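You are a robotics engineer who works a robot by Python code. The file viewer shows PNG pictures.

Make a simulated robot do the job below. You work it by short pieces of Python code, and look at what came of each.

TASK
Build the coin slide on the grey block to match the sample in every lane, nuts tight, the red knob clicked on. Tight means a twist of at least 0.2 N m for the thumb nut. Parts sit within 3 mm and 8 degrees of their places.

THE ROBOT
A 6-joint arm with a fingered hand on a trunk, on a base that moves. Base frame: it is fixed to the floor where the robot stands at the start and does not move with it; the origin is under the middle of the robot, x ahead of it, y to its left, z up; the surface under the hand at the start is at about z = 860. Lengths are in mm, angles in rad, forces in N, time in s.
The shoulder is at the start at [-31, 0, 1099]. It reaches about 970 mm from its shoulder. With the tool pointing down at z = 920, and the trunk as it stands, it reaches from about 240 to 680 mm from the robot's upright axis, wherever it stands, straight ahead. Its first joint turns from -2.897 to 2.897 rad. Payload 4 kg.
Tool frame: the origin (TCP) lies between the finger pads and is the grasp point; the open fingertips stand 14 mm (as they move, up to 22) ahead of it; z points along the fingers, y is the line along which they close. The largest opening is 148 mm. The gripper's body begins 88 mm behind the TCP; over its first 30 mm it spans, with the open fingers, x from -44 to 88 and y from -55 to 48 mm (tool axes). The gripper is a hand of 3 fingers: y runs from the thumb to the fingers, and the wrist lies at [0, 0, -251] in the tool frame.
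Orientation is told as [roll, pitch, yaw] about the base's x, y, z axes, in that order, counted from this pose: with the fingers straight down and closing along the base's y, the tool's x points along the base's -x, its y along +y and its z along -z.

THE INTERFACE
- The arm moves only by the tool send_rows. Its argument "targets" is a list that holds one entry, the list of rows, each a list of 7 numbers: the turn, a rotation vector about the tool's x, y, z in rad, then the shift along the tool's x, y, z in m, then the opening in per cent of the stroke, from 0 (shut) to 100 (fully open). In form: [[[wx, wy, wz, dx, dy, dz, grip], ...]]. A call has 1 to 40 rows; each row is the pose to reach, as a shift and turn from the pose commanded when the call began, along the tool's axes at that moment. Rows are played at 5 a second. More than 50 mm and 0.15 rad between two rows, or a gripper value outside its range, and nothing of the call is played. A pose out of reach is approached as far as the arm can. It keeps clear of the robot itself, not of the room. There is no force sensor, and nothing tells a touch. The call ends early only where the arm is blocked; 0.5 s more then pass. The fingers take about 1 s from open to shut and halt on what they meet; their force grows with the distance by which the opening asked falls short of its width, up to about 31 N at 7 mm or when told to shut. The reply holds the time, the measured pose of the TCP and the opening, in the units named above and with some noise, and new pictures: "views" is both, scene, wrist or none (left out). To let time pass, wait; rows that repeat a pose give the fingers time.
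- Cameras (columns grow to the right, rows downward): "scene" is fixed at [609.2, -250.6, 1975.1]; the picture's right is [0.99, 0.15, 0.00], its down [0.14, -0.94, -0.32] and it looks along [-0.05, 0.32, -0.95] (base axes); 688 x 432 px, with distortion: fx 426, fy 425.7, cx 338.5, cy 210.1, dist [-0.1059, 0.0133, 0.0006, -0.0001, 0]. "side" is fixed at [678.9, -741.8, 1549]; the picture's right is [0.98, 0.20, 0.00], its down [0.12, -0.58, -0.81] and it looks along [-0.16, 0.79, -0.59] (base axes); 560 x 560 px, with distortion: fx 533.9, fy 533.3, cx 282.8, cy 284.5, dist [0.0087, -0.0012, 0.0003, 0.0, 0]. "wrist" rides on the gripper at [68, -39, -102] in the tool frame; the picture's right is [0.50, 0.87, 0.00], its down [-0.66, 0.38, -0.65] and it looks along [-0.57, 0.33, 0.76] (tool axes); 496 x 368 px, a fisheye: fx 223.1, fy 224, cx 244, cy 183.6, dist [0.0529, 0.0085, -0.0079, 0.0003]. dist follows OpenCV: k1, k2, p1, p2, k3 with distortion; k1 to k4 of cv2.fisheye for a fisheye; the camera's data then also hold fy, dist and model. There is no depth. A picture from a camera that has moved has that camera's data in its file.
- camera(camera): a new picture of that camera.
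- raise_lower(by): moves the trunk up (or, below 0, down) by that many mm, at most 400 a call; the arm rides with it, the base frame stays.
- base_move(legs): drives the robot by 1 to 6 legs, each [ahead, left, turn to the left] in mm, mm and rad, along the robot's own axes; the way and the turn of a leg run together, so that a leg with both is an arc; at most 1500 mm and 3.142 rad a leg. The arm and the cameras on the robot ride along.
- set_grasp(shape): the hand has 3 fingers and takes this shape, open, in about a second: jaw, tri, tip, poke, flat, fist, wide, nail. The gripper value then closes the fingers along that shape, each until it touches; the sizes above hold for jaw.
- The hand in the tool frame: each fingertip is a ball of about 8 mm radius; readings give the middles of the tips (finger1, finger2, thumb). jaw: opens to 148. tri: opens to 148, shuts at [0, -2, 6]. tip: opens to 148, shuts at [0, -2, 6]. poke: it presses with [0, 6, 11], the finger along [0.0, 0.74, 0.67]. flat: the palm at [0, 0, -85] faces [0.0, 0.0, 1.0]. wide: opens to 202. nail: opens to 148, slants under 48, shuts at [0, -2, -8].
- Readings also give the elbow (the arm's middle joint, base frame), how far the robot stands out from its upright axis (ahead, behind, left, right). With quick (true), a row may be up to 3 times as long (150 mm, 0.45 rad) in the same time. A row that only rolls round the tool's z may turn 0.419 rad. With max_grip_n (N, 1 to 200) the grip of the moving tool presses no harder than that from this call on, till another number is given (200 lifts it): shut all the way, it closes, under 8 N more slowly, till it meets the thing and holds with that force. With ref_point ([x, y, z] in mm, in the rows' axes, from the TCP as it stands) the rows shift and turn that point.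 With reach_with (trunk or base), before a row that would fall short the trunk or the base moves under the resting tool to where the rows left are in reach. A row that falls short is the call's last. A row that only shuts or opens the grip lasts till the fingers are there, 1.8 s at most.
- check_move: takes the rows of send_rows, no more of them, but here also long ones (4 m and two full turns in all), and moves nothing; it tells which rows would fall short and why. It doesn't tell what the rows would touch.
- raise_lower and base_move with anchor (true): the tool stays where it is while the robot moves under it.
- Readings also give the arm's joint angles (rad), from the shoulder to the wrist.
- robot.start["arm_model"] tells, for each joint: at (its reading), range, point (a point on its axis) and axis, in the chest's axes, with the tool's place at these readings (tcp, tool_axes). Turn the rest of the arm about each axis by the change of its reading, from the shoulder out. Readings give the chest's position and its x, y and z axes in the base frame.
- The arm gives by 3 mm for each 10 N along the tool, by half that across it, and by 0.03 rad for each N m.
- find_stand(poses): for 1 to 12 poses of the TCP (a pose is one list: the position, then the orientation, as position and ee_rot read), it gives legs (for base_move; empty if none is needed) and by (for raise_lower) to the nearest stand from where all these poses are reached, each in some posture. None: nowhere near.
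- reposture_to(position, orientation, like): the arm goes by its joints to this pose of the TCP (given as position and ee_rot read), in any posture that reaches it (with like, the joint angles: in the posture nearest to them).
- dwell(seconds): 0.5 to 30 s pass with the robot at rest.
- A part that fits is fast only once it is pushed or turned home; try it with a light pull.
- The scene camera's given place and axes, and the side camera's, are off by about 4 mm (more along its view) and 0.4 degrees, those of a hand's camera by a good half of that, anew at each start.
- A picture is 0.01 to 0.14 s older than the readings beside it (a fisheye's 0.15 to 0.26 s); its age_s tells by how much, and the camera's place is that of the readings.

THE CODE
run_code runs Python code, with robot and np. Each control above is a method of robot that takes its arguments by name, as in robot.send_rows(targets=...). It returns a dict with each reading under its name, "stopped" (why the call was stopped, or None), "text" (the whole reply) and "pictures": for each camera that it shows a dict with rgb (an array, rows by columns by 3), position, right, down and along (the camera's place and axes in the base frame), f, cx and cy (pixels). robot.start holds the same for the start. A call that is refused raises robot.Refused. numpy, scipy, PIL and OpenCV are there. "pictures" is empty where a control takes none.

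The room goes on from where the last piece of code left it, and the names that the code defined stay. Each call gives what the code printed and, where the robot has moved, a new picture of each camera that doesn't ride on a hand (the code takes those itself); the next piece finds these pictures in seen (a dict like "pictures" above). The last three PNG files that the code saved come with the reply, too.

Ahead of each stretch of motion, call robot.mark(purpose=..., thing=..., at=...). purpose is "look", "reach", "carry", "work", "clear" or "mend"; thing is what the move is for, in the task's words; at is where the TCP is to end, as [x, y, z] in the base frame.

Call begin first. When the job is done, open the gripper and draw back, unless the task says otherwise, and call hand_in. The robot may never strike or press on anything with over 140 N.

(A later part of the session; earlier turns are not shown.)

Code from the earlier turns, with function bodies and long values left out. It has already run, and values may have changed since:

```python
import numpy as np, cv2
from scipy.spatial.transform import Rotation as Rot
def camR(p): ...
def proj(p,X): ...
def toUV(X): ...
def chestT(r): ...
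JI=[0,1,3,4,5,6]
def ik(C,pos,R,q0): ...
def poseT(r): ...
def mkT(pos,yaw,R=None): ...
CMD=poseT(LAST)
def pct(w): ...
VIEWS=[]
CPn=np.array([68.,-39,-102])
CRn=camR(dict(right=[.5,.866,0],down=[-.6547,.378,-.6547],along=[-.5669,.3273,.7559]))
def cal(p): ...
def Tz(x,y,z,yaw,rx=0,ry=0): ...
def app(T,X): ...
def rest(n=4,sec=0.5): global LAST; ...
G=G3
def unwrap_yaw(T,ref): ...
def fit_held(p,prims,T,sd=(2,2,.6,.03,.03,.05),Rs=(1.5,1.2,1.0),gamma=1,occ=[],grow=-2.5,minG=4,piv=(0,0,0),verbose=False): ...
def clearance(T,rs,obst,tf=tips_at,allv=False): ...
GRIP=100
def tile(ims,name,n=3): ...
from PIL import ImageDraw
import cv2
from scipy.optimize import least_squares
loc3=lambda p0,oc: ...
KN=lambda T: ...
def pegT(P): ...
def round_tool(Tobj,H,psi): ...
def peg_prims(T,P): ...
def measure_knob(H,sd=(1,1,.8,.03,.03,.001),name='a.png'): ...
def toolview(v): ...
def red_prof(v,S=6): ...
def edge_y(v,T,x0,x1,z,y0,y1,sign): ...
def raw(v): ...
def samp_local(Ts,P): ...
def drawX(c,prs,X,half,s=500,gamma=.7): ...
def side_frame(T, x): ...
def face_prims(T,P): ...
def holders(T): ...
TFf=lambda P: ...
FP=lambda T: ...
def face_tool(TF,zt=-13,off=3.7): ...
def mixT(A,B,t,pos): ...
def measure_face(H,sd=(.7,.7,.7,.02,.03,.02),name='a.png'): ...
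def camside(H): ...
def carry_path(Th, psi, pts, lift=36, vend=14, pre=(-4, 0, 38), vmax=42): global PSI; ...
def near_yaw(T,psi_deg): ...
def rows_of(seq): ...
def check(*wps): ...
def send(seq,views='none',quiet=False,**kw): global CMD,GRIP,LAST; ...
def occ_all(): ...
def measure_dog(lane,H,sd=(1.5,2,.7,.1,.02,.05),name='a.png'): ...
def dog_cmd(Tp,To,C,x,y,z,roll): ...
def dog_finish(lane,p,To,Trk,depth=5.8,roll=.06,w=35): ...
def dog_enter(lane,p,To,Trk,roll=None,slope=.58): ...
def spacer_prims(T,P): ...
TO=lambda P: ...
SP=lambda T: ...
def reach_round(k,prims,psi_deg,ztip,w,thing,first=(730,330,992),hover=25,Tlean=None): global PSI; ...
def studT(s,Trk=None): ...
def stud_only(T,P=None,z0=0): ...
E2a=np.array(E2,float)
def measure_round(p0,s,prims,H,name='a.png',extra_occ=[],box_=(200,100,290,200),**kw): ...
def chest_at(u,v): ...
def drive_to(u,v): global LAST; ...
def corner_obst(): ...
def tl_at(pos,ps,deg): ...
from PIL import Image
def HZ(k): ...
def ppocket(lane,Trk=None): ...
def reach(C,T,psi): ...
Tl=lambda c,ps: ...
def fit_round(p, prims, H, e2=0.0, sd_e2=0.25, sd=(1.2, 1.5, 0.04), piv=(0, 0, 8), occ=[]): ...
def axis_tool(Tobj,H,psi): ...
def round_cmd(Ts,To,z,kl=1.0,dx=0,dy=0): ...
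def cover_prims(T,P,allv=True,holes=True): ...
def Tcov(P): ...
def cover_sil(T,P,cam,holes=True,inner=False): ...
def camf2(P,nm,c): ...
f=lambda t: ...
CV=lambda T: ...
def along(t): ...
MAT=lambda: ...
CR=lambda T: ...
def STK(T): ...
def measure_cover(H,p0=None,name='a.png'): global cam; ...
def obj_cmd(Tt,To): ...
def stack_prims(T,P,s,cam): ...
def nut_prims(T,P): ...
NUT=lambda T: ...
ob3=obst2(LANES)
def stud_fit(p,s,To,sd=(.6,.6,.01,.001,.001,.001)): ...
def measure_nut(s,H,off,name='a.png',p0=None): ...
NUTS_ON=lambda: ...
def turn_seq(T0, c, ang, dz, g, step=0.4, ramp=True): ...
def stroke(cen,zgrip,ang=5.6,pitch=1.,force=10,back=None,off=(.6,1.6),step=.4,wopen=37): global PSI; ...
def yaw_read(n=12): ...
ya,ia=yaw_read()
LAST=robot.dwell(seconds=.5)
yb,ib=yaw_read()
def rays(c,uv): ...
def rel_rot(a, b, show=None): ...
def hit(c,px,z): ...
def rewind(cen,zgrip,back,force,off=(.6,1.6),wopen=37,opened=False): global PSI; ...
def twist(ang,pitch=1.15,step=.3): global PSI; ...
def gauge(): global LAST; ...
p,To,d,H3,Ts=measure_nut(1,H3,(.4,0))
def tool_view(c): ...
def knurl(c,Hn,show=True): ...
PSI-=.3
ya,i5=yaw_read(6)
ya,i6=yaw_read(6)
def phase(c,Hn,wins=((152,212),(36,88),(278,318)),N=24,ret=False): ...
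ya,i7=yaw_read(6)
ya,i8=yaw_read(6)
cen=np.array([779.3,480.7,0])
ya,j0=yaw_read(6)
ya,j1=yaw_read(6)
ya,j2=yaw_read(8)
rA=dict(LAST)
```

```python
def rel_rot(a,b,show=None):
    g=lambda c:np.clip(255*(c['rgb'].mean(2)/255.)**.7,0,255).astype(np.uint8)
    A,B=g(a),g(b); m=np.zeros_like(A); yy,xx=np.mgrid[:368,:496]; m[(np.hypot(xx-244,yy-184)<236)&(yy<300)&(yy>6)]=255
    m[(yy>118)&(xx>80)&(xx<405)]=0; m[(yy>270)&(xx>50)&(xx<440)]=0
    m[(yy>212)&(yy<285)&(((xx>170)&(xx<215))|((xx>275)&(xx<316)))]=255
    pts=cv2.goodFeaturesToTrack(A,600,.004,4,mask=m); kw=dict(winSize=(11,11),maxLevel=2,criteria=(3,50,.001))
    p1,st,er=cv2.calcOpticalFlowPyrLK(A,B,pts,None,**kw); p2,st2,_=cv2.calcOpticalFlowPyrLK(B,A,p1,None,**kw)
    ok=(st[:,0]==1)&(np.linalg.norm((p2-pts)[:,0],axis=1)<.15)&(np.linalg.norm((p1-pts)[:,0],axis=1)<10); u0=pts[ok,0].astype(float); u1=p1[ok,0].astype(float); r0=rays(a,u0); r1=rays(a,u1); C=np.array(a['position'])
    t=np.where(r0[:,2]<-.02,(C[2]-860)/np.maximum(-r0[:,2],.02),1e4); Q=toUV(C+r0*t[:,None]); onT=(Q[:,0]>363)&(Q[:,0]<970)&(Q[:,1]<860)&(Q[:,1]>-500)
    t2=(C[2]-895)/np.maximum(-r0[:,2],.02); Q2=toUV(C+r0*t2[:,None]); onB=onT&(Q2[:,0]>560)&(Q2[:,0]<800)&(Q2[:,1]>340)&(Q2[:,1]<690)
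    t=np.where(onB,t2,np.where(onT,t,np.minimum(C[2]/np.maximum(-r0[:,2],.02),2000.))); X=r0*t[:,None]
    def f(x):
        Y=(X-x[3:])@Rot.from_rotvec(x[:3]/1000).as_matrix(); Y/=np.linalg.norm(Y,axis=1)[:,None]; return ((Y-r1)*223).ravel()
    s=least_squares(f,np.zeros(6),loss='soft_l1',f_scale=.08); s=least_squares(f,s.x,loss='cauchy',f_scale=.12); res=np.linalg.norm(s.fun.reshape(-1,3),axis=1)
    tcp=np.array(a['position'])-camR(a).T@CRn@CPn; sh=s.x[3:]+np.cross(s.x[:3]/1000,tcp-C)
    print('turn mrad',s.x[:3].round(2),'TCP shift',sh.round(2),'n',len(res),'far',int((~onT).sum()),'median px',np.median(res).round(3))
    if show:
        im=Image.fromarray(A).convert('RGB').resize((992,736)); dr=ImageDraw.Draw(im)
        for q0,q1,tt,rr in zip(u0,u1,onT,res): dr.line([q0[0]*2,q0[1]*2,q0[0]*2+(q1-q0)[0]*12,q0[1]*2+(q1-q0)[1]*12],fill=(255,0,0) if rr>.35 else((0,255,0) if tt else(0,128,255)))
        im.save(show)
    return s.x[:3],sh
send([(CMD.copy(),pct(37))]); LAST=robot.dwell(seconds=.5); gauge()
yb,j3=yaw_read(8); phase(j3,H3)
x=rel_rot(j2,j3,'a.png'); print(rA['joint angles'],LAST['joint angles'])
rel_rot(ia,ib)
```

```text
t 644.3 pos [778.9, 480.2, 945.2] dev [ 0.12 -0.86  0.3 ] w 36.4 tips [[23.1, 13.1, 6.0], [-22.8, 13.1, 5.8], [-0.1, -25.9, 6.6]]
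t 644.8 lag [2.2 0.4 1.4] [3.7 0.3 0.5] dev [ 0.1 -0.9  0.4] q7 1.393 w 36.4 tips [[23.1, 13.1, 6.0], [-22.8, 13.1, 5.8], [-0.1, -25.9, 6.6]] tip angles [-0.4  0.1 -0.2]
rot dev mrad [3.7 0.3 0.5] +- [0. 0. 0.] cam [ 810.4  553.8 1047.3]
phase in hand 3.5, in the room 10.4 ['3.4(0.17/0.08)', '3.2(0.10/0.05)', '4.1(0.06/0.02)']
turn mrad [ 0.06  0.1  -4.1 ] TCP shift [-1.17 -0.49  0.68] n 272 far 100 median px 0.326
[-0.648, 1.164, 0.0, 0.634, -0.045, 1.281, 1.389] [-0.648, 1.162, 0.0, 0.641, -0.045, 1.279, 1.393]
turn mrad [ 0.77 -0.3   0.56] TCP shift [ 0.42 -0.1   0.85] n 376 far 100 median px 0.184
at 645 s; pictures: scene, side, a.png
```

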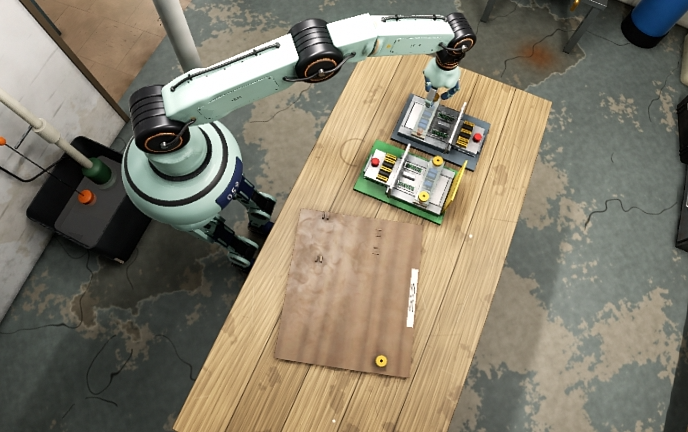

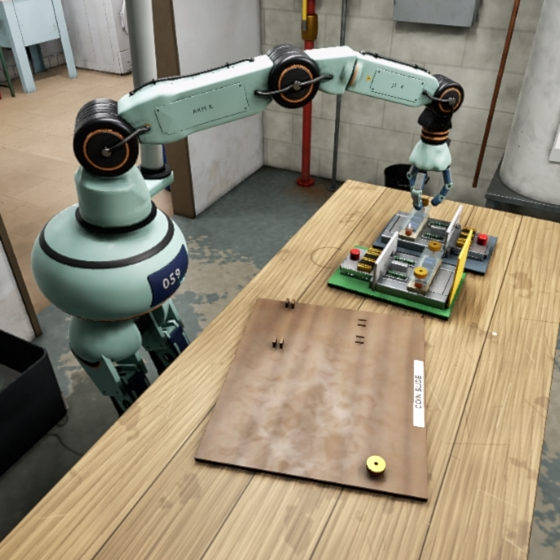

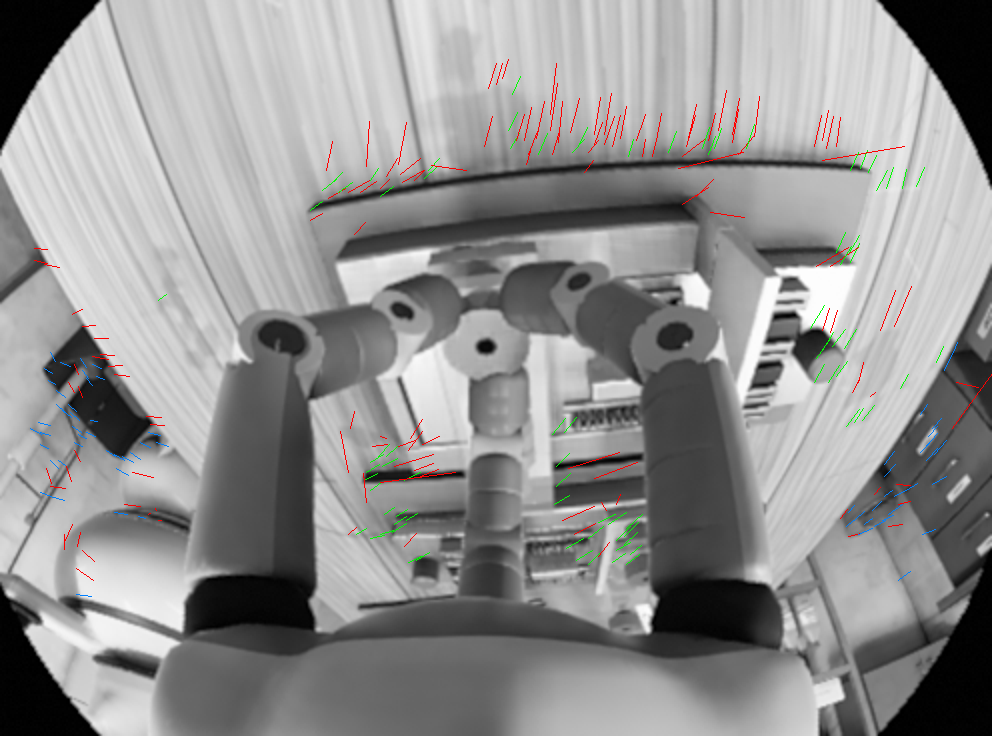

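```python
def inh(c):
    import io,contextlib
    v=tool_view(c)
    best=None
    with contextlib.redirect_stdout(io.StringIO()):
        Tn=Tz(779.1,479.9,929.2,0) if SIDE==1 else TN2
        H0=np.linalg.inv(v['T'])@Tn; H0[:3,:3]=np.c_[E2a,np.cross([0,0,-1.],E2a),[0,0,-1.]]
        To=fit_held(v,NUT,v['T']@H0,sd=(1.5,1.5,.4,.003,.003,.001),gamma=.7,grow=-3,minG=3)
    Hn=np.linalg.inv(v['T'])@To; print('nut in hand',Hn[:3,3].round(1)); return Hn
def phase(c,Hn=None,wins=((152,212),(36,88),(278,318)),N=24):
    v=tool_view(c); Hn=inh(c)
    To=v['T']@Hn; th=np.radians(np.arange(0,360,.5)); rr=np.arange(11.8,15.01,.1); TH,RR=np.meshgrid(th,rr)
    X=app(To,np.c_[RR.ravel()*np.cos(TH.ravel()),RR.ravel()*np.sin(TH.ravel()),np.full(TH.size,G['nH'])]); px=proj(cal(v),X).reshape(TH.shape+(2,)).astype(np.float32)
    I=cv2.remap(np.clip(v['rgb'],0,255).astype(np.float32),px[...,0],px[...,1],cv2.INTER_CUBIC)
    a=I[:4].mean(0); b=I[-4:].mean(0); yel=(a[:,0]>a[:,2]*1.4+5); blue=(b[:,2]>b[:,0]*1.25+5)
    a=cv2.GaussianBlur(a[None],(0,0),6)[0]; b=cv2.GaussianBlur(b[None],(0,0),6)[0]; dv=a-b; con=np.linalg.norm(dv,axis=1)
    al=np.clip(((I-b)*dv).sum(2)/np.maximum(con**2,1),-.2,1.2); r=11.8+al.sum(0)*.1
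    good=cv2.erode((yel&~blue).astype(np.uint8)[None],np.ones((1,13),np.uint8))[0]>0
    a0=np.arctan2(To[1,0],To[0,0]); out=[]; Z=0; lab,nl=__import__('scipy.ndimage').ndimage.label(good)
    for l in range(1,nl+1):
        m=lab==l
        if m.sum()<44: continue
        t=th[m]; tc=t-t.mean(); A=np.c_[np.ones_like(t),tc,tc**2,np.cos(N*t),np.sin(N*t)]; wt=np.minimum(con[m],80)/80
        x=np.linalg.lstsq(A*wt[:,None],r[m]*wt,rcond=None)[0]; res=((A@x-r[m])*wt).std()/max(wt.mean(),.01); z=x[3]+1j*x[4]
        out.append('%d:%.1f(%.2f/%.2f)'%(np.degrees(t.mean()),(np.degrees(np.angle(z))/N+np.degrees(a0))%15,abs(z),res)); Z+=z/max(res,.04)**2*m.sum()
    ph=np.degrees(np.angle(Z))/N%15; print('   knurl in the room %.1f'%((ph+np.degrees(a0))%15),out); return (ph+np.degrees(a0))%15
def hands(*cs,name='b.png'): tile([Image.fromarray(np.clip(c_['rgb'],0,255).astype(np.uint8)).crop((160,100,330,240)).resize((510,420),Image.BICUBIC) for c_ in cs],name,3)
SIDE=1
for c_ in(i5,i6,i7,j0,j1,j2,j3): phase(c_)
cen=np.array([779.0,480.1,0])
send([(CMD.copy(),pct(43))],quiet=True) if False else None
rewind(cen,944.9,2.0,200,off=(4.5,.5),wopen=43,opened=True); gauge()
ya,k0=yaw_read(6); phase(k0)
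twist(.2,pitch=0,step=.1); ya,k1=yaw_read(6); phase(k1)
hands(k0,k1)
```

```text
nut in hand [ 1.5  2.7 15.1]
   knurl in the room 9.9 ['60:9.0(0.12/0.08)', '181:11.6(0.21/0.17)', '294:10.4(0.22/0.12)']
nut in hand [ 2.   2.4 14.6]
   knurl in the room 9.4 ['60:9.3(0.07/0.05)', '181:9.5(0.16/0.06)', '298:1.2(0.21/0.50)']
nut in hand [ 1.6  2.7 15.8]
   knurl in the room 8.9 ['63:9.3(0.08/0.08)', '183:8.5(0.15/0.07)', '300:9.4(0.13/0.08)']
nut in hand [-0.9  1.4 14.6]
   knurl in the room 11.7 ['65:10.4(0.05/0.06)', '178:12.3(0.11/0.06)', '300:11.4(0.07/0.09)']
nut in hand [-0.2  2.  15.6]
   knurl in the room 10.6 ['76:10.6(0.03/0.06)', '185:11.7(0.11/0.11)', '307:10.1(0.14/0.11)']
nut in hand [-1.6  1.7 14.3]
   knurl in the room 10.7 ['81:13.5(0.10/0.05)', '185:9.3(0.10/0.04)', '307:10.0(0.08/0.09)']
nut in hand [-1.3  2.6 15.9]
   knurl in the room 9.8 ['179:9.8(0.12/0.24)']
t 647.5 pos [783.4, 477.3, 944.2] dev [ 0.69 -0.21 -0.7 ] w 24.2 tips [[20.0, 12.2, 5.5], [-15.4, 9.5, 5.7], [0.0, -20.3, 5.9]]
t 647.5 lag [ 4.1  1.2 -1.6] [ 3.1  3.9 -2. ] dev [ 0.7 -0.2 -0.7] q7 -0.614 w 24.2 tips [[20.0, 12.2, 5.5], [-15.4, 9.5, 5.7], [0.0, -20.3, 5.9]] tip angles [ 1.4 -1.7  0. ]
rot dev mrad [ 3.1  3.9 -2. ] +- [0. 0. 0.] cam [ 704.1  476.7 1045.8]
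nut in hand [ 4.  -0.5 14.4]
   knurl in the room 10.4 ['49:11.8(0.13/0.09)', '180:9.4(0.13/0.08)', '311:10.0(0.14/0.20)']
t 648.6 lag [ 3.6 -0.4  2.4] [3.8 3.  1.7] dev [ 1.   0.2 -2. ] q7 -0.417 w 23.9 tips [[18.4, 8.8, 5.3], [-10.9, 8.4, 4.6], [-0.3, -16.8, 5.0]] tip angles [-4.4 -7.6 -1. ]
rot dev mrad [3.8 3.  1.7] +- [0. 0. 0.] cam [ 705.8  490.7 1045.1]
nut in hand [ 4.3  0.3 13.5]
   knurl in the room 10.2 ['59:10.2(0.19/0.17)', '184:10.1(0.09/0.08)', '309:10.2(0.04/0.12)']
at 649 s; pictures: scene, side, b.png
```

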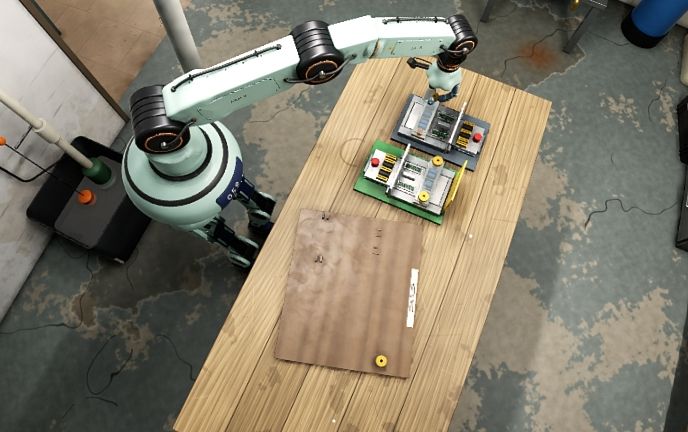

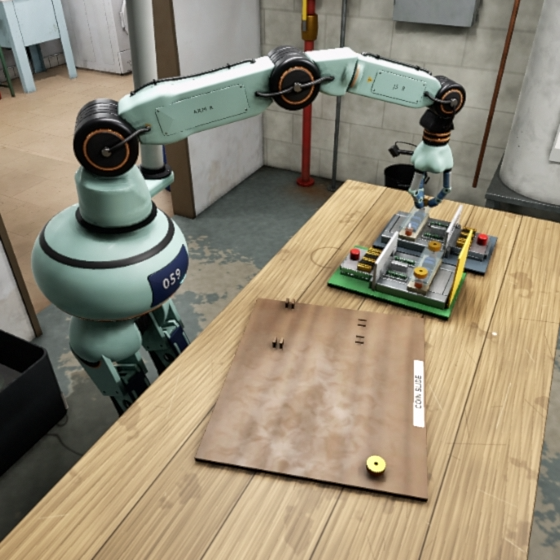

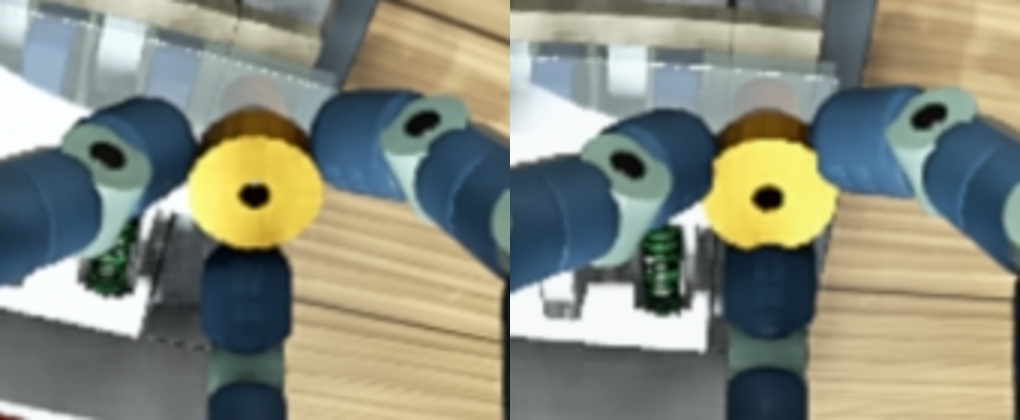

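```python
twist(.15,pitch=0,step=.1); ya,k2=yaw_read(6); phase(k2)
twist(.15,pitch=0,step=.1); ya,k3=yaw_read(6); phase(k3)
hands(k1,k2,k3)
```

```text
t 649.7 lag [5.7 1.1 5.4] [2.4 1.3 3.7] dev [ 1.9 -1.3 -1.1] q7 -0.269 w 23.1 tips [[21.2, 7.9, 4.9], [-10.0, 10.8, 5.2], [0.5, -17.0, 4.9]] tip angles [ -9.6 -17.2   1.7]
rot dev mrad [2.4 1.3 3.7] +- [0. 0. 0.] cam [ 709.2  500.6 1045.7]
nut in hand [ 4.6  0.6 14.2]
   knurl in the room 10.3 ['59:9.8(0.09/0.07)', '188:10.8(0.12/0.05)', '313:7.5(0.10/0.13)']
t 650.8 lag [-0.2  2.2  1.4] [-1.1  4.9  2.4] dev [-1.1 -5.1 -1.4] q7 -0.119 w 10.6 tips [[-10.0, 6.0, -7.4], [-6.0, -9.1, -1.4], [0.2, -10.5, 2.7]] tip angles [ 119.  -273.4    1.1]
rot dev mrad [-1.1  4.9  2.4] +- [0. 0. 0.] cam [ 709.9  508.2 1046.2]
nut in hand [ 6.8  4.6 14.9]
   knurl in the room 5.4 ['153:5.4(0.10/0.11)']
at 651 s; pictures: scene, side, b.png
```

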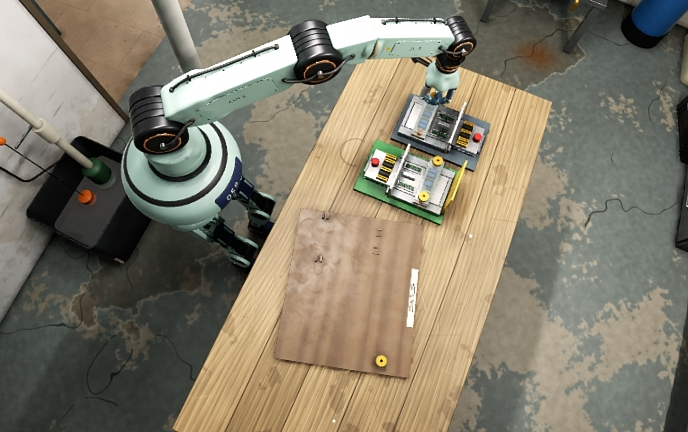

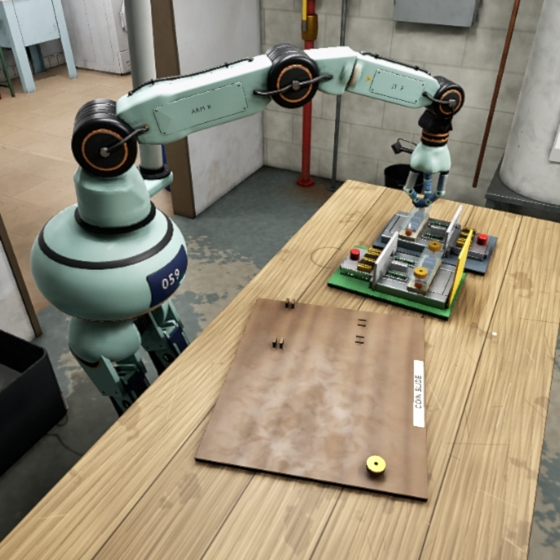

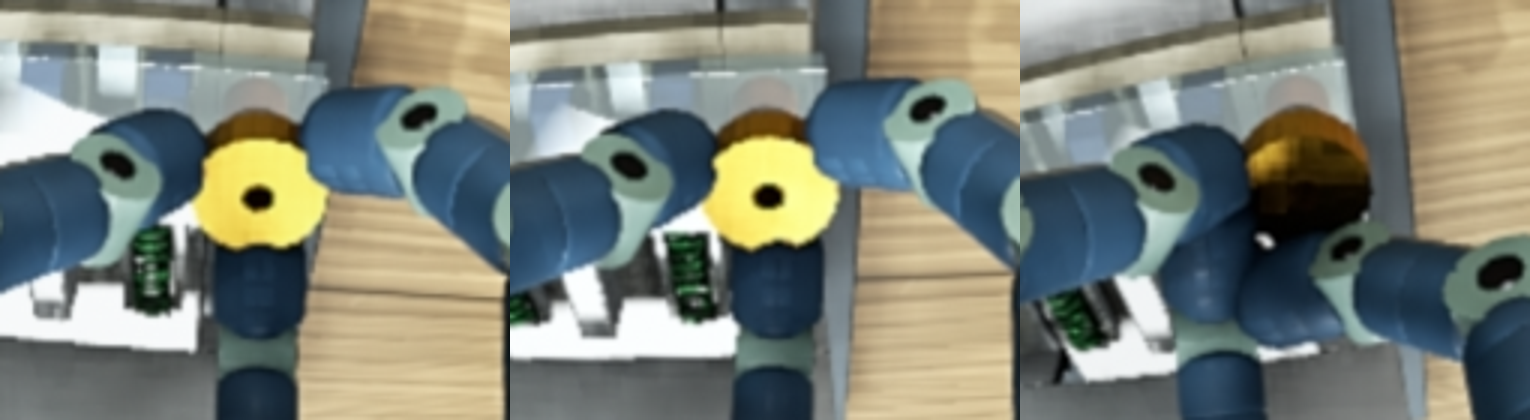

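```python
send([(CMD.copy(),pct(43))]); p=rest(); gauge()
ya,k4=yaw_read(8); phase(k4); rel_rot(k3,k4)
p,To,d,H3,Ts=measure_nut(1,inh(k4),(.4,0),p0=p)
hands(k3,k4)
```

```text
t 652.2 pos [781.3, 477.9, 946.5] dev [0.29 1.86 1.6 ] w 50.4 tips [[41.2, 21.1, 7.6], [-25.8, 15.7, 5.9], [-0.4, -30.1, 6.1]]
rest pos [781.17 475.45 945.63] rot [   1.58    0.4  -998.61] dev [ 0.16 -0.6   0.73] [ 1.2 -1.1  0.8] w 43.7 [[26.4, 15.2, 5.8], [-25.8, 15.7, 5.9], [-0.4, -30.1, 6.1]]
t 652.8 lag [ 0.5 -0.8  0.4] [ 1.9 -1.4  1.2] dev [-0.  -0.3  1.4] q7 -0.113 w 43.7 tips [[26.4, 15.2, 5.8], [-25.8, 15.7, 5.9], [-0.4, -30.1, 6.1]] tip angles [-0.1 -1.3 -0.8]
rot dev mrad [ 1.9 -1.4  1.2] +- [0. 0. 0.] cam [ 711.7  511.  1046.6]
nut in hand [ 3.7  0.2 15.3]
   knurl in the room 6.0 ['26:5.7(0.16/0.05)', '220:7.3(0.13/0.21)']
turn mrad [ 0.77 -4.99 -3.57] TCP shift [1.84 5.46 1.07] n 372 far 87 median px 0.25
nut in hand [ 3.7  0.2 15.3]
in hand: e2 -1.59 perp -1.92 grip height 11.32 lean e2 -0.030 perp -0.011
view shift [ 0.59  2.04  0.58  0.85  1.46 -2.48] slide 62.5 0.13 0.0035
nut foot vs stud [ 0.96 -0.29 35.37] axis [-0.02  0.02  1.  ]
at 653 s; pictures: scene, side, a.png, b.png
```

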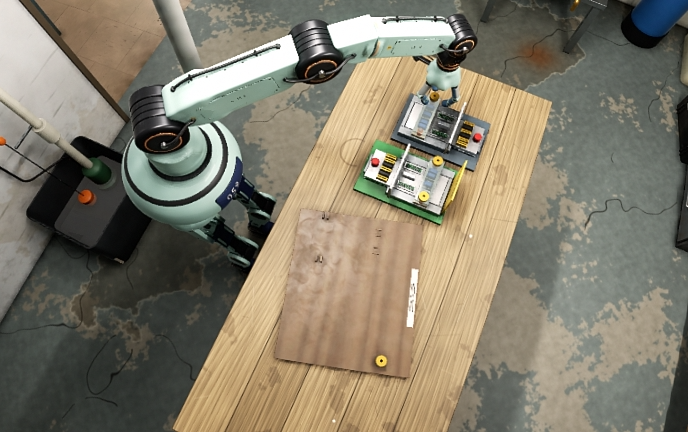

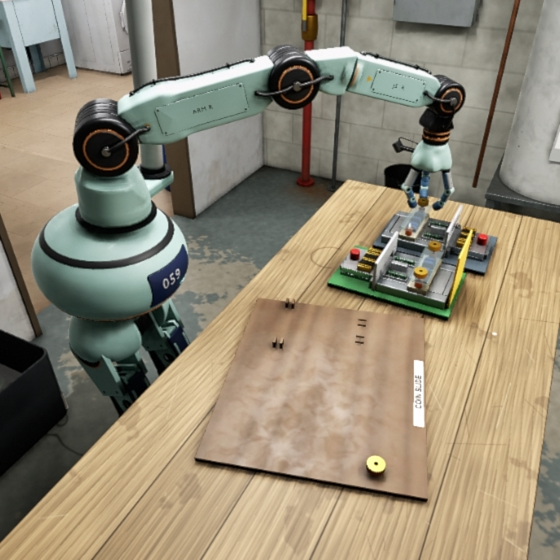

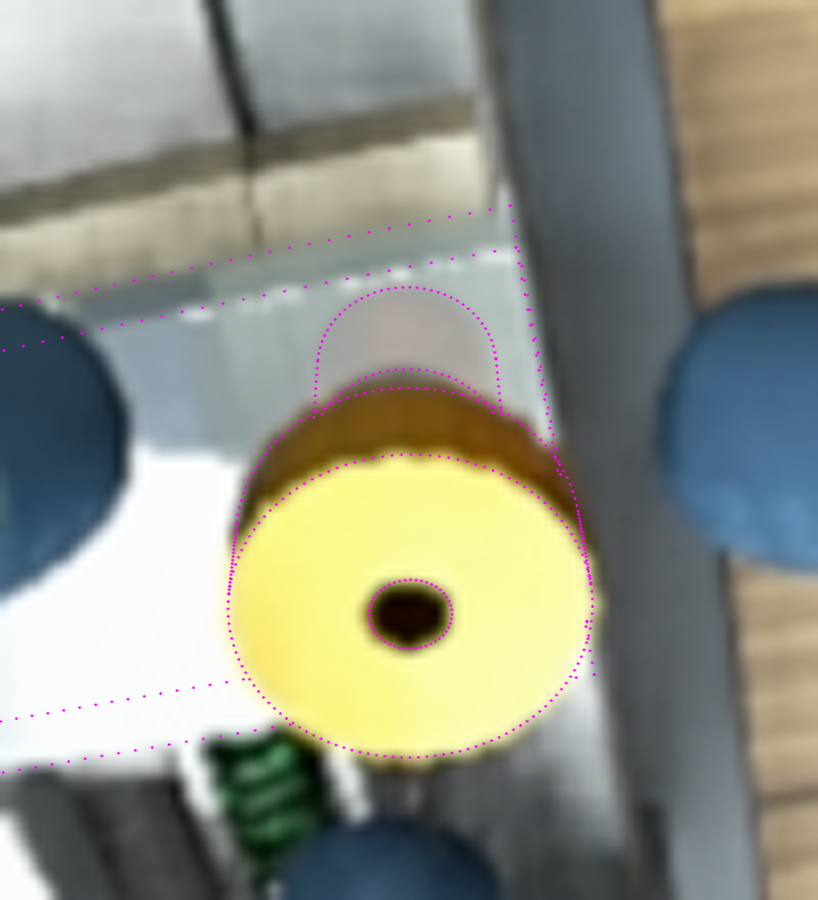

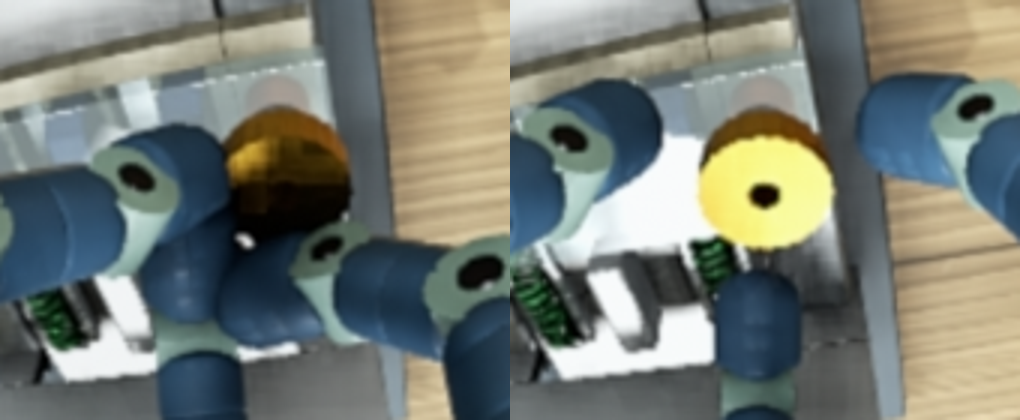

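```python
def thumb_pose(cen,psi,y,z):
    T=mkT(np.array([0,0,z]),psi); T[:2,3]=cen[:2]-(T[:3,:3]@np.array([0,y,0.]))[:2]; return T
o={k_:v for k_,v in ob3.items() if k_!='cover'}; o['block']=[q_ for q_ in o['block'] if q_['k']=='box']
for ps in(75,55,35):
    for y in(-9,-24):
        T=thumb_pose(cen,np.radians(ps),y,945.2); print(ps,y,reach(chestT(LAST),T,0),clearance(T,[30,43],o))
rewind_to=np.radians(72); y0=unwrap_yaw(CMD,PSI); back=rewind_to-y0; g=GRIP
sq=turn_seq(thumb_pose(cen,y0,-7.,945.3),cen,back,0,g,step=.38); dp=CMD[:3,3]-thumb_pose(cen,y0,-7.,945.3)[:3,3]
for i,(T,_) in enumerate(sq): T[:3,3]+=dp*max(0,1-(i+1)/len(sq))
robot.mark(purpose='work',thing='thumb nut',at=thumb_pose(cen,rewind_to,-12,945.3)[:3,3].tolist())
send(sq,quiet=True); PSI=rewind_to; gauge(); ya,m0=yaw_read(6); phase(m0)
send([(thumb_pose(cen,PSI,y,945.3),g) for y in(-10,-12.5,-15,-17,-18.5)],quiet=True); gauge(); ya,m1=yaw_read(6); phase(m1)
hands(m0,m1)
```

```text
75 -9 (array([-0.66,  1.12,  0.  ,  0.71, -0.05,  1.24, -2.4 ]), 0.0) (18.1, 'dogs', 'F1', 0, 30.0)
75 -24 (array([-0.67,  1.07,  0.  ,  0.83, -0.05,  1.19, -2.38]), 0.0) (17.5, 'dogs', 'T', 0, 30.0)
55 -9 (array([-0.66,  1.14,  0.  ,  0.69, -0.05,  1.26, -2.05]), 0.0) (16.2, 'dogs', 'T', 0, 30.0)
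55 -24 (array([-0.68,  1.1 ,  0.  ,  0.76, -0.05,  1.22, -2.03]), 0.0) (15.7, 'dogs', 'T', 0, 43.0)
35 -9 (array([-0.66,  1.16,  0.  ,  0.65, -0.05,  1.28, -1.7 ]), 0.0) (13.4, 'dogs', 'T', 0, 30.0)
35 -24 (array([-0.68,  1.14,  0.  ,  0.68, -0.05,  1.26, -1.68]), 0.0) (13.1, 'dogs', 'T', 0, 43.0)
Traceback (most recent call last):
  File "code296", line 11, in <module>
    send(sq,quiet=True); PSI=rewind_to; gauge(); ya,m0=yaw_read(6); phase(m0)
    ~~~~^^^^^^^^^^^^^^^
  File "code191", line 20, in send
    r=robot.send_rows(targets=[rows_of(part)],views=views,**kw)
Refused: row 1 steps farther than a row can; nothing moved
at 653 s; pictures: scene, side
```

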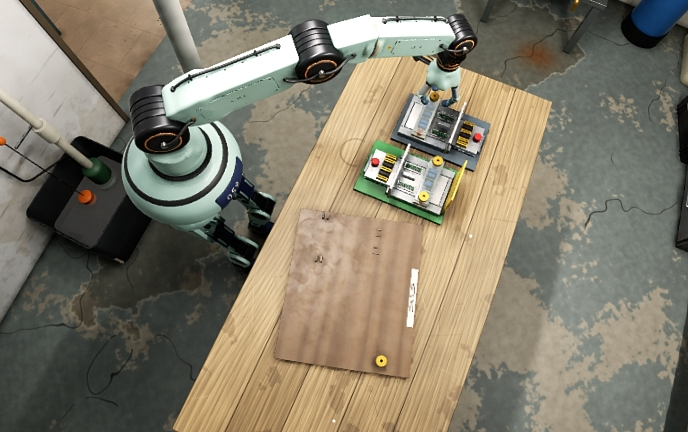

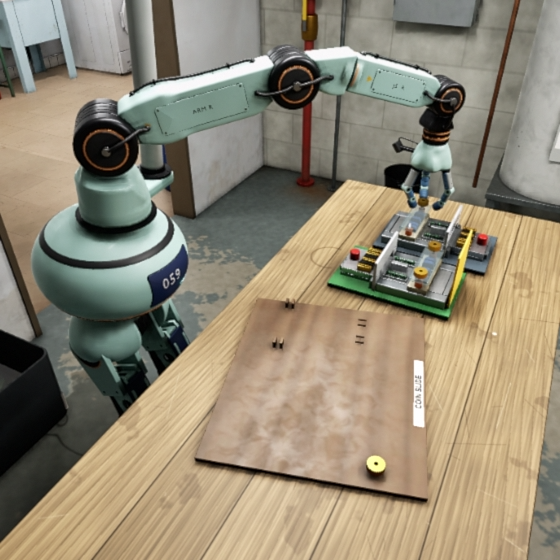

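```python
send(sq,quiet=True,quick=True); PSI=rewind_to; gauge(); ya,m0=yaw_read(6); phase(m0)
send([(thumb_pose(cen,PSI,y,945.3),g) for y in(-10,-12.5,-15,-17,-18.5)],quiet=True); gauge(); ya,m1=yaw_read(6); phase(m1)
hands(m0,m1)
```

```text
t 654.6 lag [1.5 4.8 3.4] [0.8 3.7 1.1] dev [-0.8  0.6 -0.4] q7 -2.358 w 43.7 tips [[26.4, 15.2, 5.8], [-25.8, 15.7, 5.9], [-0.4, -30.1, 6.1]] tip angles [-0.1 -1.3 -0.8]
rot dev mrad [0.8 3.7 1.1] +- [0. 0. 0.] cam [ 788.9  405.5 1046. ]
nut in hand [-1.2 -6.8 15.3]
   knurl in the room 7.9 ['179:7.9(0.08/0.31)']
t 656.1 lag [ 1.  -3.5 -1.6] [-1.4 -2.5 -0.4] dev [ 2.6 -0.6  1.2] q7 -2.34 w 45.1 tips [[26.4, 15.2, 5.8], [-25.8, 15.7, 5.9], [0.4, -35.6, 7.1]] tip angles [-0.1 -1.3  0.6]
rot dev mrad [-1.4 -2.5 -0.4] +- [0. 0. 0.] cam [ 779.9  407.7 1047.2]
nut in hand [ -0.  -16.3  16.3]
   knurl in the room 5.8 ['103:6.6(0.10/0.26)', '311:5.1(0.09/0.17)']
at 656 s; pictures: scene, side, b.png
```

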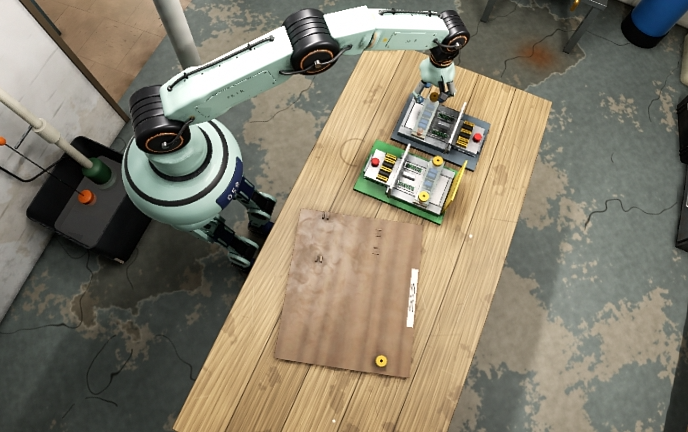

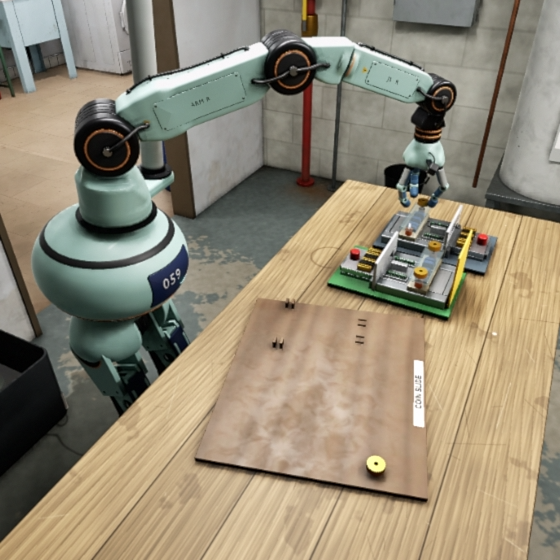

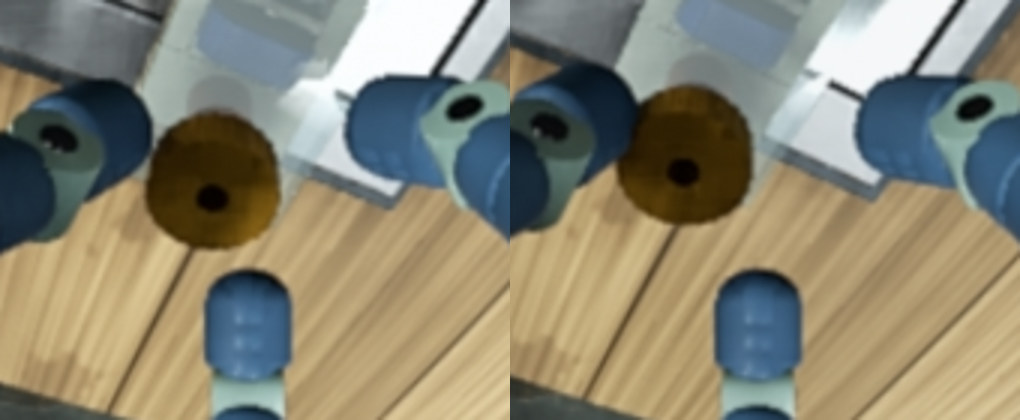

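```python
T1=thumb_pose(cen,PSI,-22,945.0)
send([(thumb_pose(cen,PSI,-20.5,945.1),g),(T1,g)]+turn_seq(T1,cen,-.3,0,g,step=.08),quiet=True); PSI-=.3; gauge(); ya,m2=yaw_read(6); phase(m2)
hands(m1,m2)
```

```text
t 658.1 lag [ -1.1 -10.2   0.3] [-5.2 -9.6  0.4] dev [ 6.8 -5.   0.4] q7 -2.033 w 43.9 tips [[26.4, 15.2, 5.8], [-25.8, 15.7, 5.9], [0.6, -32.0, 6.6]] tip angles [-0.1 -1.3  1.1]
rot dev mrad [-5.2 -9.6  0.4] +- [0. 0. 0.] cam [ 760.4  410.2 1047.7]
nut in hand [  0.  -13.5  16.5]
   knurl in the room 5.3 ['104:5.0(0.08/0.42)', '313:5.3(0.08/0.10)']
at 658 s; pictures: scene, side, b.png
```

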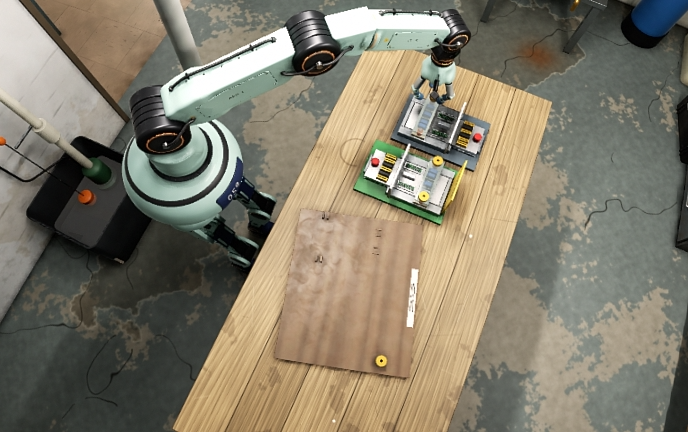

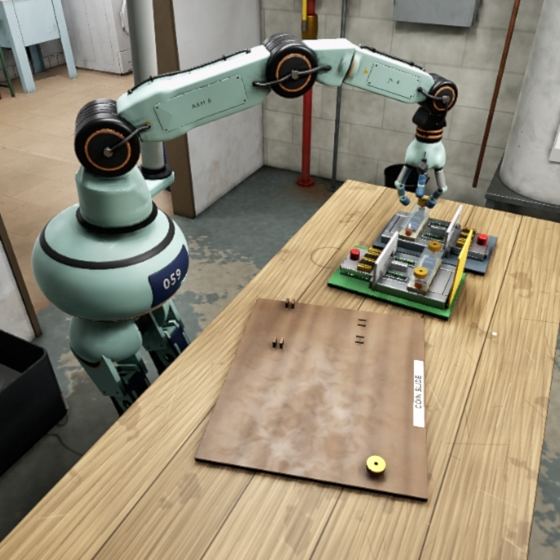

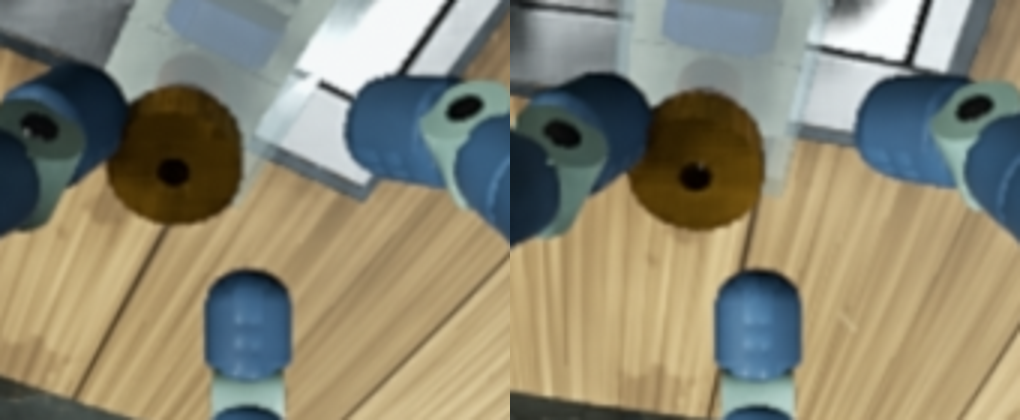

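```python
C=chestT(LAST)
for r_,Cm in((LAST,CMD),):
    qq,e=ik(C,Cm[:3,3],Cm[:3,:3],r_['joint angles']); print('cmd q',qq.round(4),'read',r_['joint angles'],'diff mrad',((np.array(r_['joint angles'])-qq)*1000).round(1))
    qm,e=ik(C,poseT(r_)[:3,3],poseT(r_)[:3,:3],r_['joint angles']); print('from measured pose',((qm-qq)*1000).round(1))
for v in VIEWS[-6:]:
    r_=v['r']; Cc=chestT(r_); qq,e=ik(Cc,v['cmd'][:3,3],v['cmd'][:3,:3],r_['joint angles']); print(r_['clock'],((np.array(r_['joint angles'])-qq)*1000).round(1))
print(LAST['chest position'],LAST['chest axes'],LAST['robot x, y, heading'],VIEWS[-1]['r']['chest position'],VIEWS[-1]['r']['chest axes'],VIEWS[-1]['r']['robot x, y, heading'])
Image.fromarray(np.clip(255*(m2['rgb']/255.)**.6,0,255).astype(np.uint8)).crop((190,115,270,190)).resize((960,900),Image.BICUBIC).save('a.png')
```

```text
cmd q [-0.68  1.1   0.    0.77 -0.05  1.21 -2.03] read [-0.668, 1.108, 0.0, 0.749, -0.059, 1.218, -2.033] diff mrad [ 10.2   9.2   0.  -20.8  -7.3   4.4  -6.2]
from measured pose [  8.8   6.9   0.  -16.3  -5.5   0.4  -7.7]
583.8 [ 1.   1.2  0.  -7.  -1.2  3.7  2.8]
587.0 [  0.    2.3   0.  -11.8  -3.6   9.2   4.7]
596.3 [ 1.2  2.3  0.  -5.4  2.1  1.8 -2.4]
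605.3 [  1.   13.9   0.  -28.5   0.   18.4  -2.3]
618.3 [ -1.4  14.3   0.  -28.5  -2.1  20.3  -1.1]
652.8 [ 0.8 -0.1  0.   1.1  1.8 -1.8 -1.3]
[115.1, 177.2, 1168.3] [[0.9783, -0.1924, -0.0768], [0.193, 0.9812, 0.0003], [0.0753, -0.0151, 0.997]] [152.2, 170.7, -0.192] [113.1, 177.5, 1167.6] [[0.9785, -0.1922, -0.0748], [0.1928, 0.9812, 0.0001], [0.0734, -0.0145, 0.9972]] [152.1, 170.7, -0.192]
at 658 s; pictures: a.png
```

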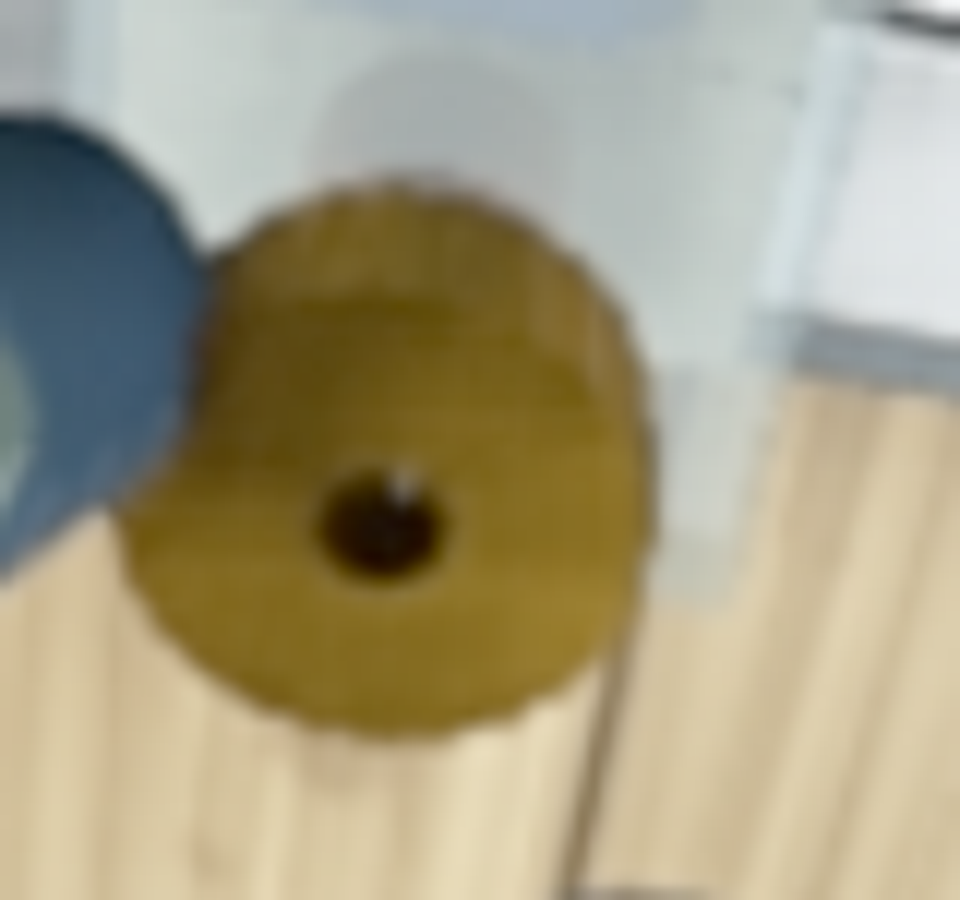

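```python
def jd():
    qq,e=ik(chestT(LAST),CMD[:3,3],CMD[:3,:3],LAST['joint angles']); qm,e=ik(chestT(LAST),poseT(LAST)[:3,3],poseT(LAST)[:3,:3],LAST['joint angles'])
    print('joint lag',((np.array(LAST['joint angles'])-qq)*1000).round(1)[JI],((qm-qq)*1000).round(1)[JI])
ya,m2=yaw_read(16); phase(m2)
send(turn_seq(CMD.copy(),cen,-.13,0,g,step=.07),quiet=True); PSI-=.13; gauge(); jd(); ya,m3=yaw_read(16); phase(m3)
tile([Image.fromarray(np.clip(255*(c_['rgb']/255.)**.6,0,255).astype(np.uint8)).crop((190,115,270,190)).resize((720,675),Image.BICUBIC) for c_ in(m2,m3)],'a.png',2)
```

```text
rot dev mrad [-5.2 -9.6  0.4] +- [0. 0. 0.] cam [ 760.4  410.2 1047.7]
nut in hand [ -0.  -13.5  16.5]
   knurl in the room 5.3 ['104:5.0(0.08/0.42)', '313:5.3(0.08/0.10)']
t 659.1 lag [ -4.4 -12.2   5.3] [ -6.  -12.8   6.4] dev [ 9.  -5.6 -0.9] q7 -1.909 w 43.1 tips [[26.4, 15.2, 5.8], [-25.8, 15.7, 5.9], [-0.2, -30.7, 6.0]] tip angles [-0.1 -1.3 -0.4]
joint lag [ 10.3  10.1 -20.7  -9.1   0.5 -13.7] [  9.7  17.3 -34.   -9.3   7.5 -12.8]
rot dev mrad [ -6.  -12.8   6.4] +- [0. 0. 0.] cam [ 754.2  413.  1045.2]
nut in hand [  2.1 -12.3  14.3]
   knurl in the room 6.3 ['104:5.3(0.08/0.46)', '315:6.4(0.09/0.12)']
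at 659 s; pictures: scene, side, a.png
```

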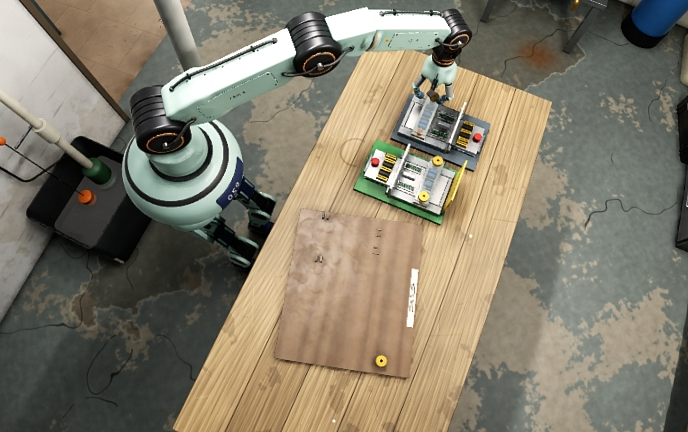

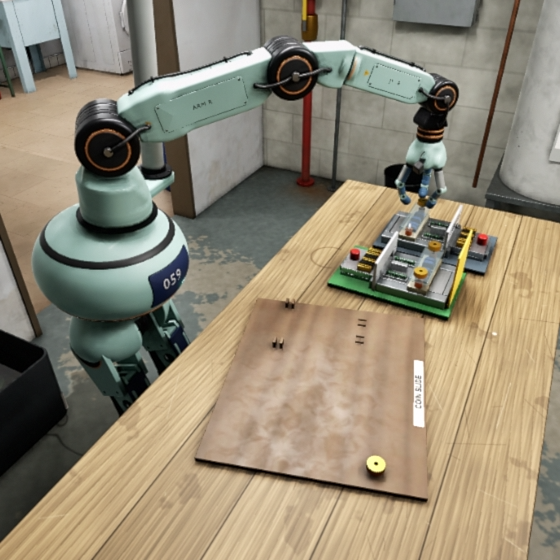

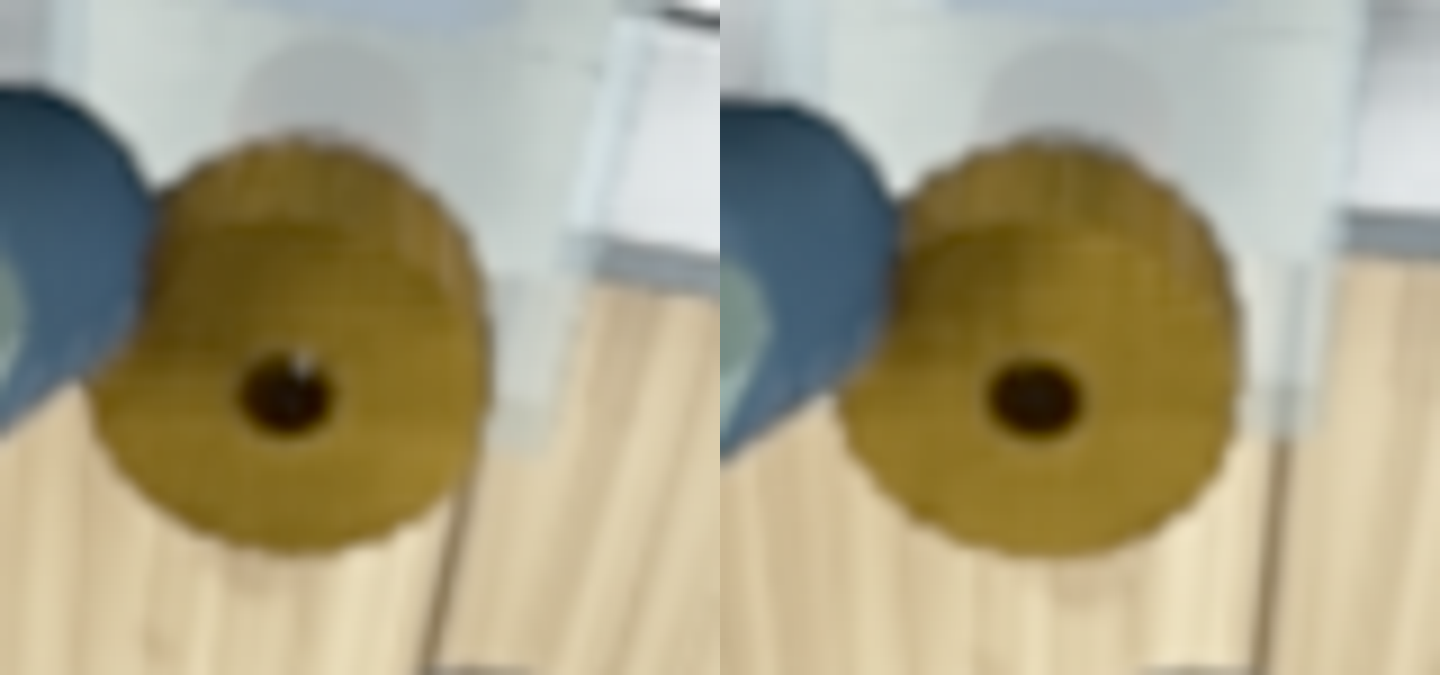

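```python
import inspect
robot.mark(purpose='work',thing='thumb nut',at=turn_seq(CMD.copy(),cen,-.13,0,g,step=.07)[-1][0][:3,3].tolist())
send(turn_seq(CMD.copy(),cen,-.13,0,g,step=.07)); PSI-=.13; gauge(); jd(); dv,cc=yaw_read(16); phase(cc); hands(cc)
```

```text
t 660.1 pos [774.1, 490.8, 943.7] dev [ 9.22 -6.17 -1.3 ] w 43.6 tips [[26.4, 15.2, 5.8], [-25.8, 15.7, 5.9], [-0.2, -30.7, 6.0]]
t 660.1 lag [ -5.3 -12.3   9.3] [ -5.5 -11.    7.9] dev [ 9.2 -6.2 -1.3] q7 -1.782 w 43.6 tips [[26.4, 15.2, 5.8], [-25.8, 15.7, 5.9], [-0.2, -30.7, 6.0]] tip angles [-0.1 -1.3 -0.4]
joint lag [ 11.6  15.8 -30.9  -7.    9.2 -17.4] [ 10.3  18.8 -35.9 -10.1   8.2 -17.3]
rot dev mrad [ -5.5 -11.    7.9] +- [0. 0. 0.] cam [ 747.6  417.3 1046.6]
nut in hand [  2.7 -11.8  15.7]
   knurl in the room 7.0 ['106:6.3(0.07/0.32)', '317:7.1(0.12/0.12)']
at 660 s; pictures: scene, side, b.png
```

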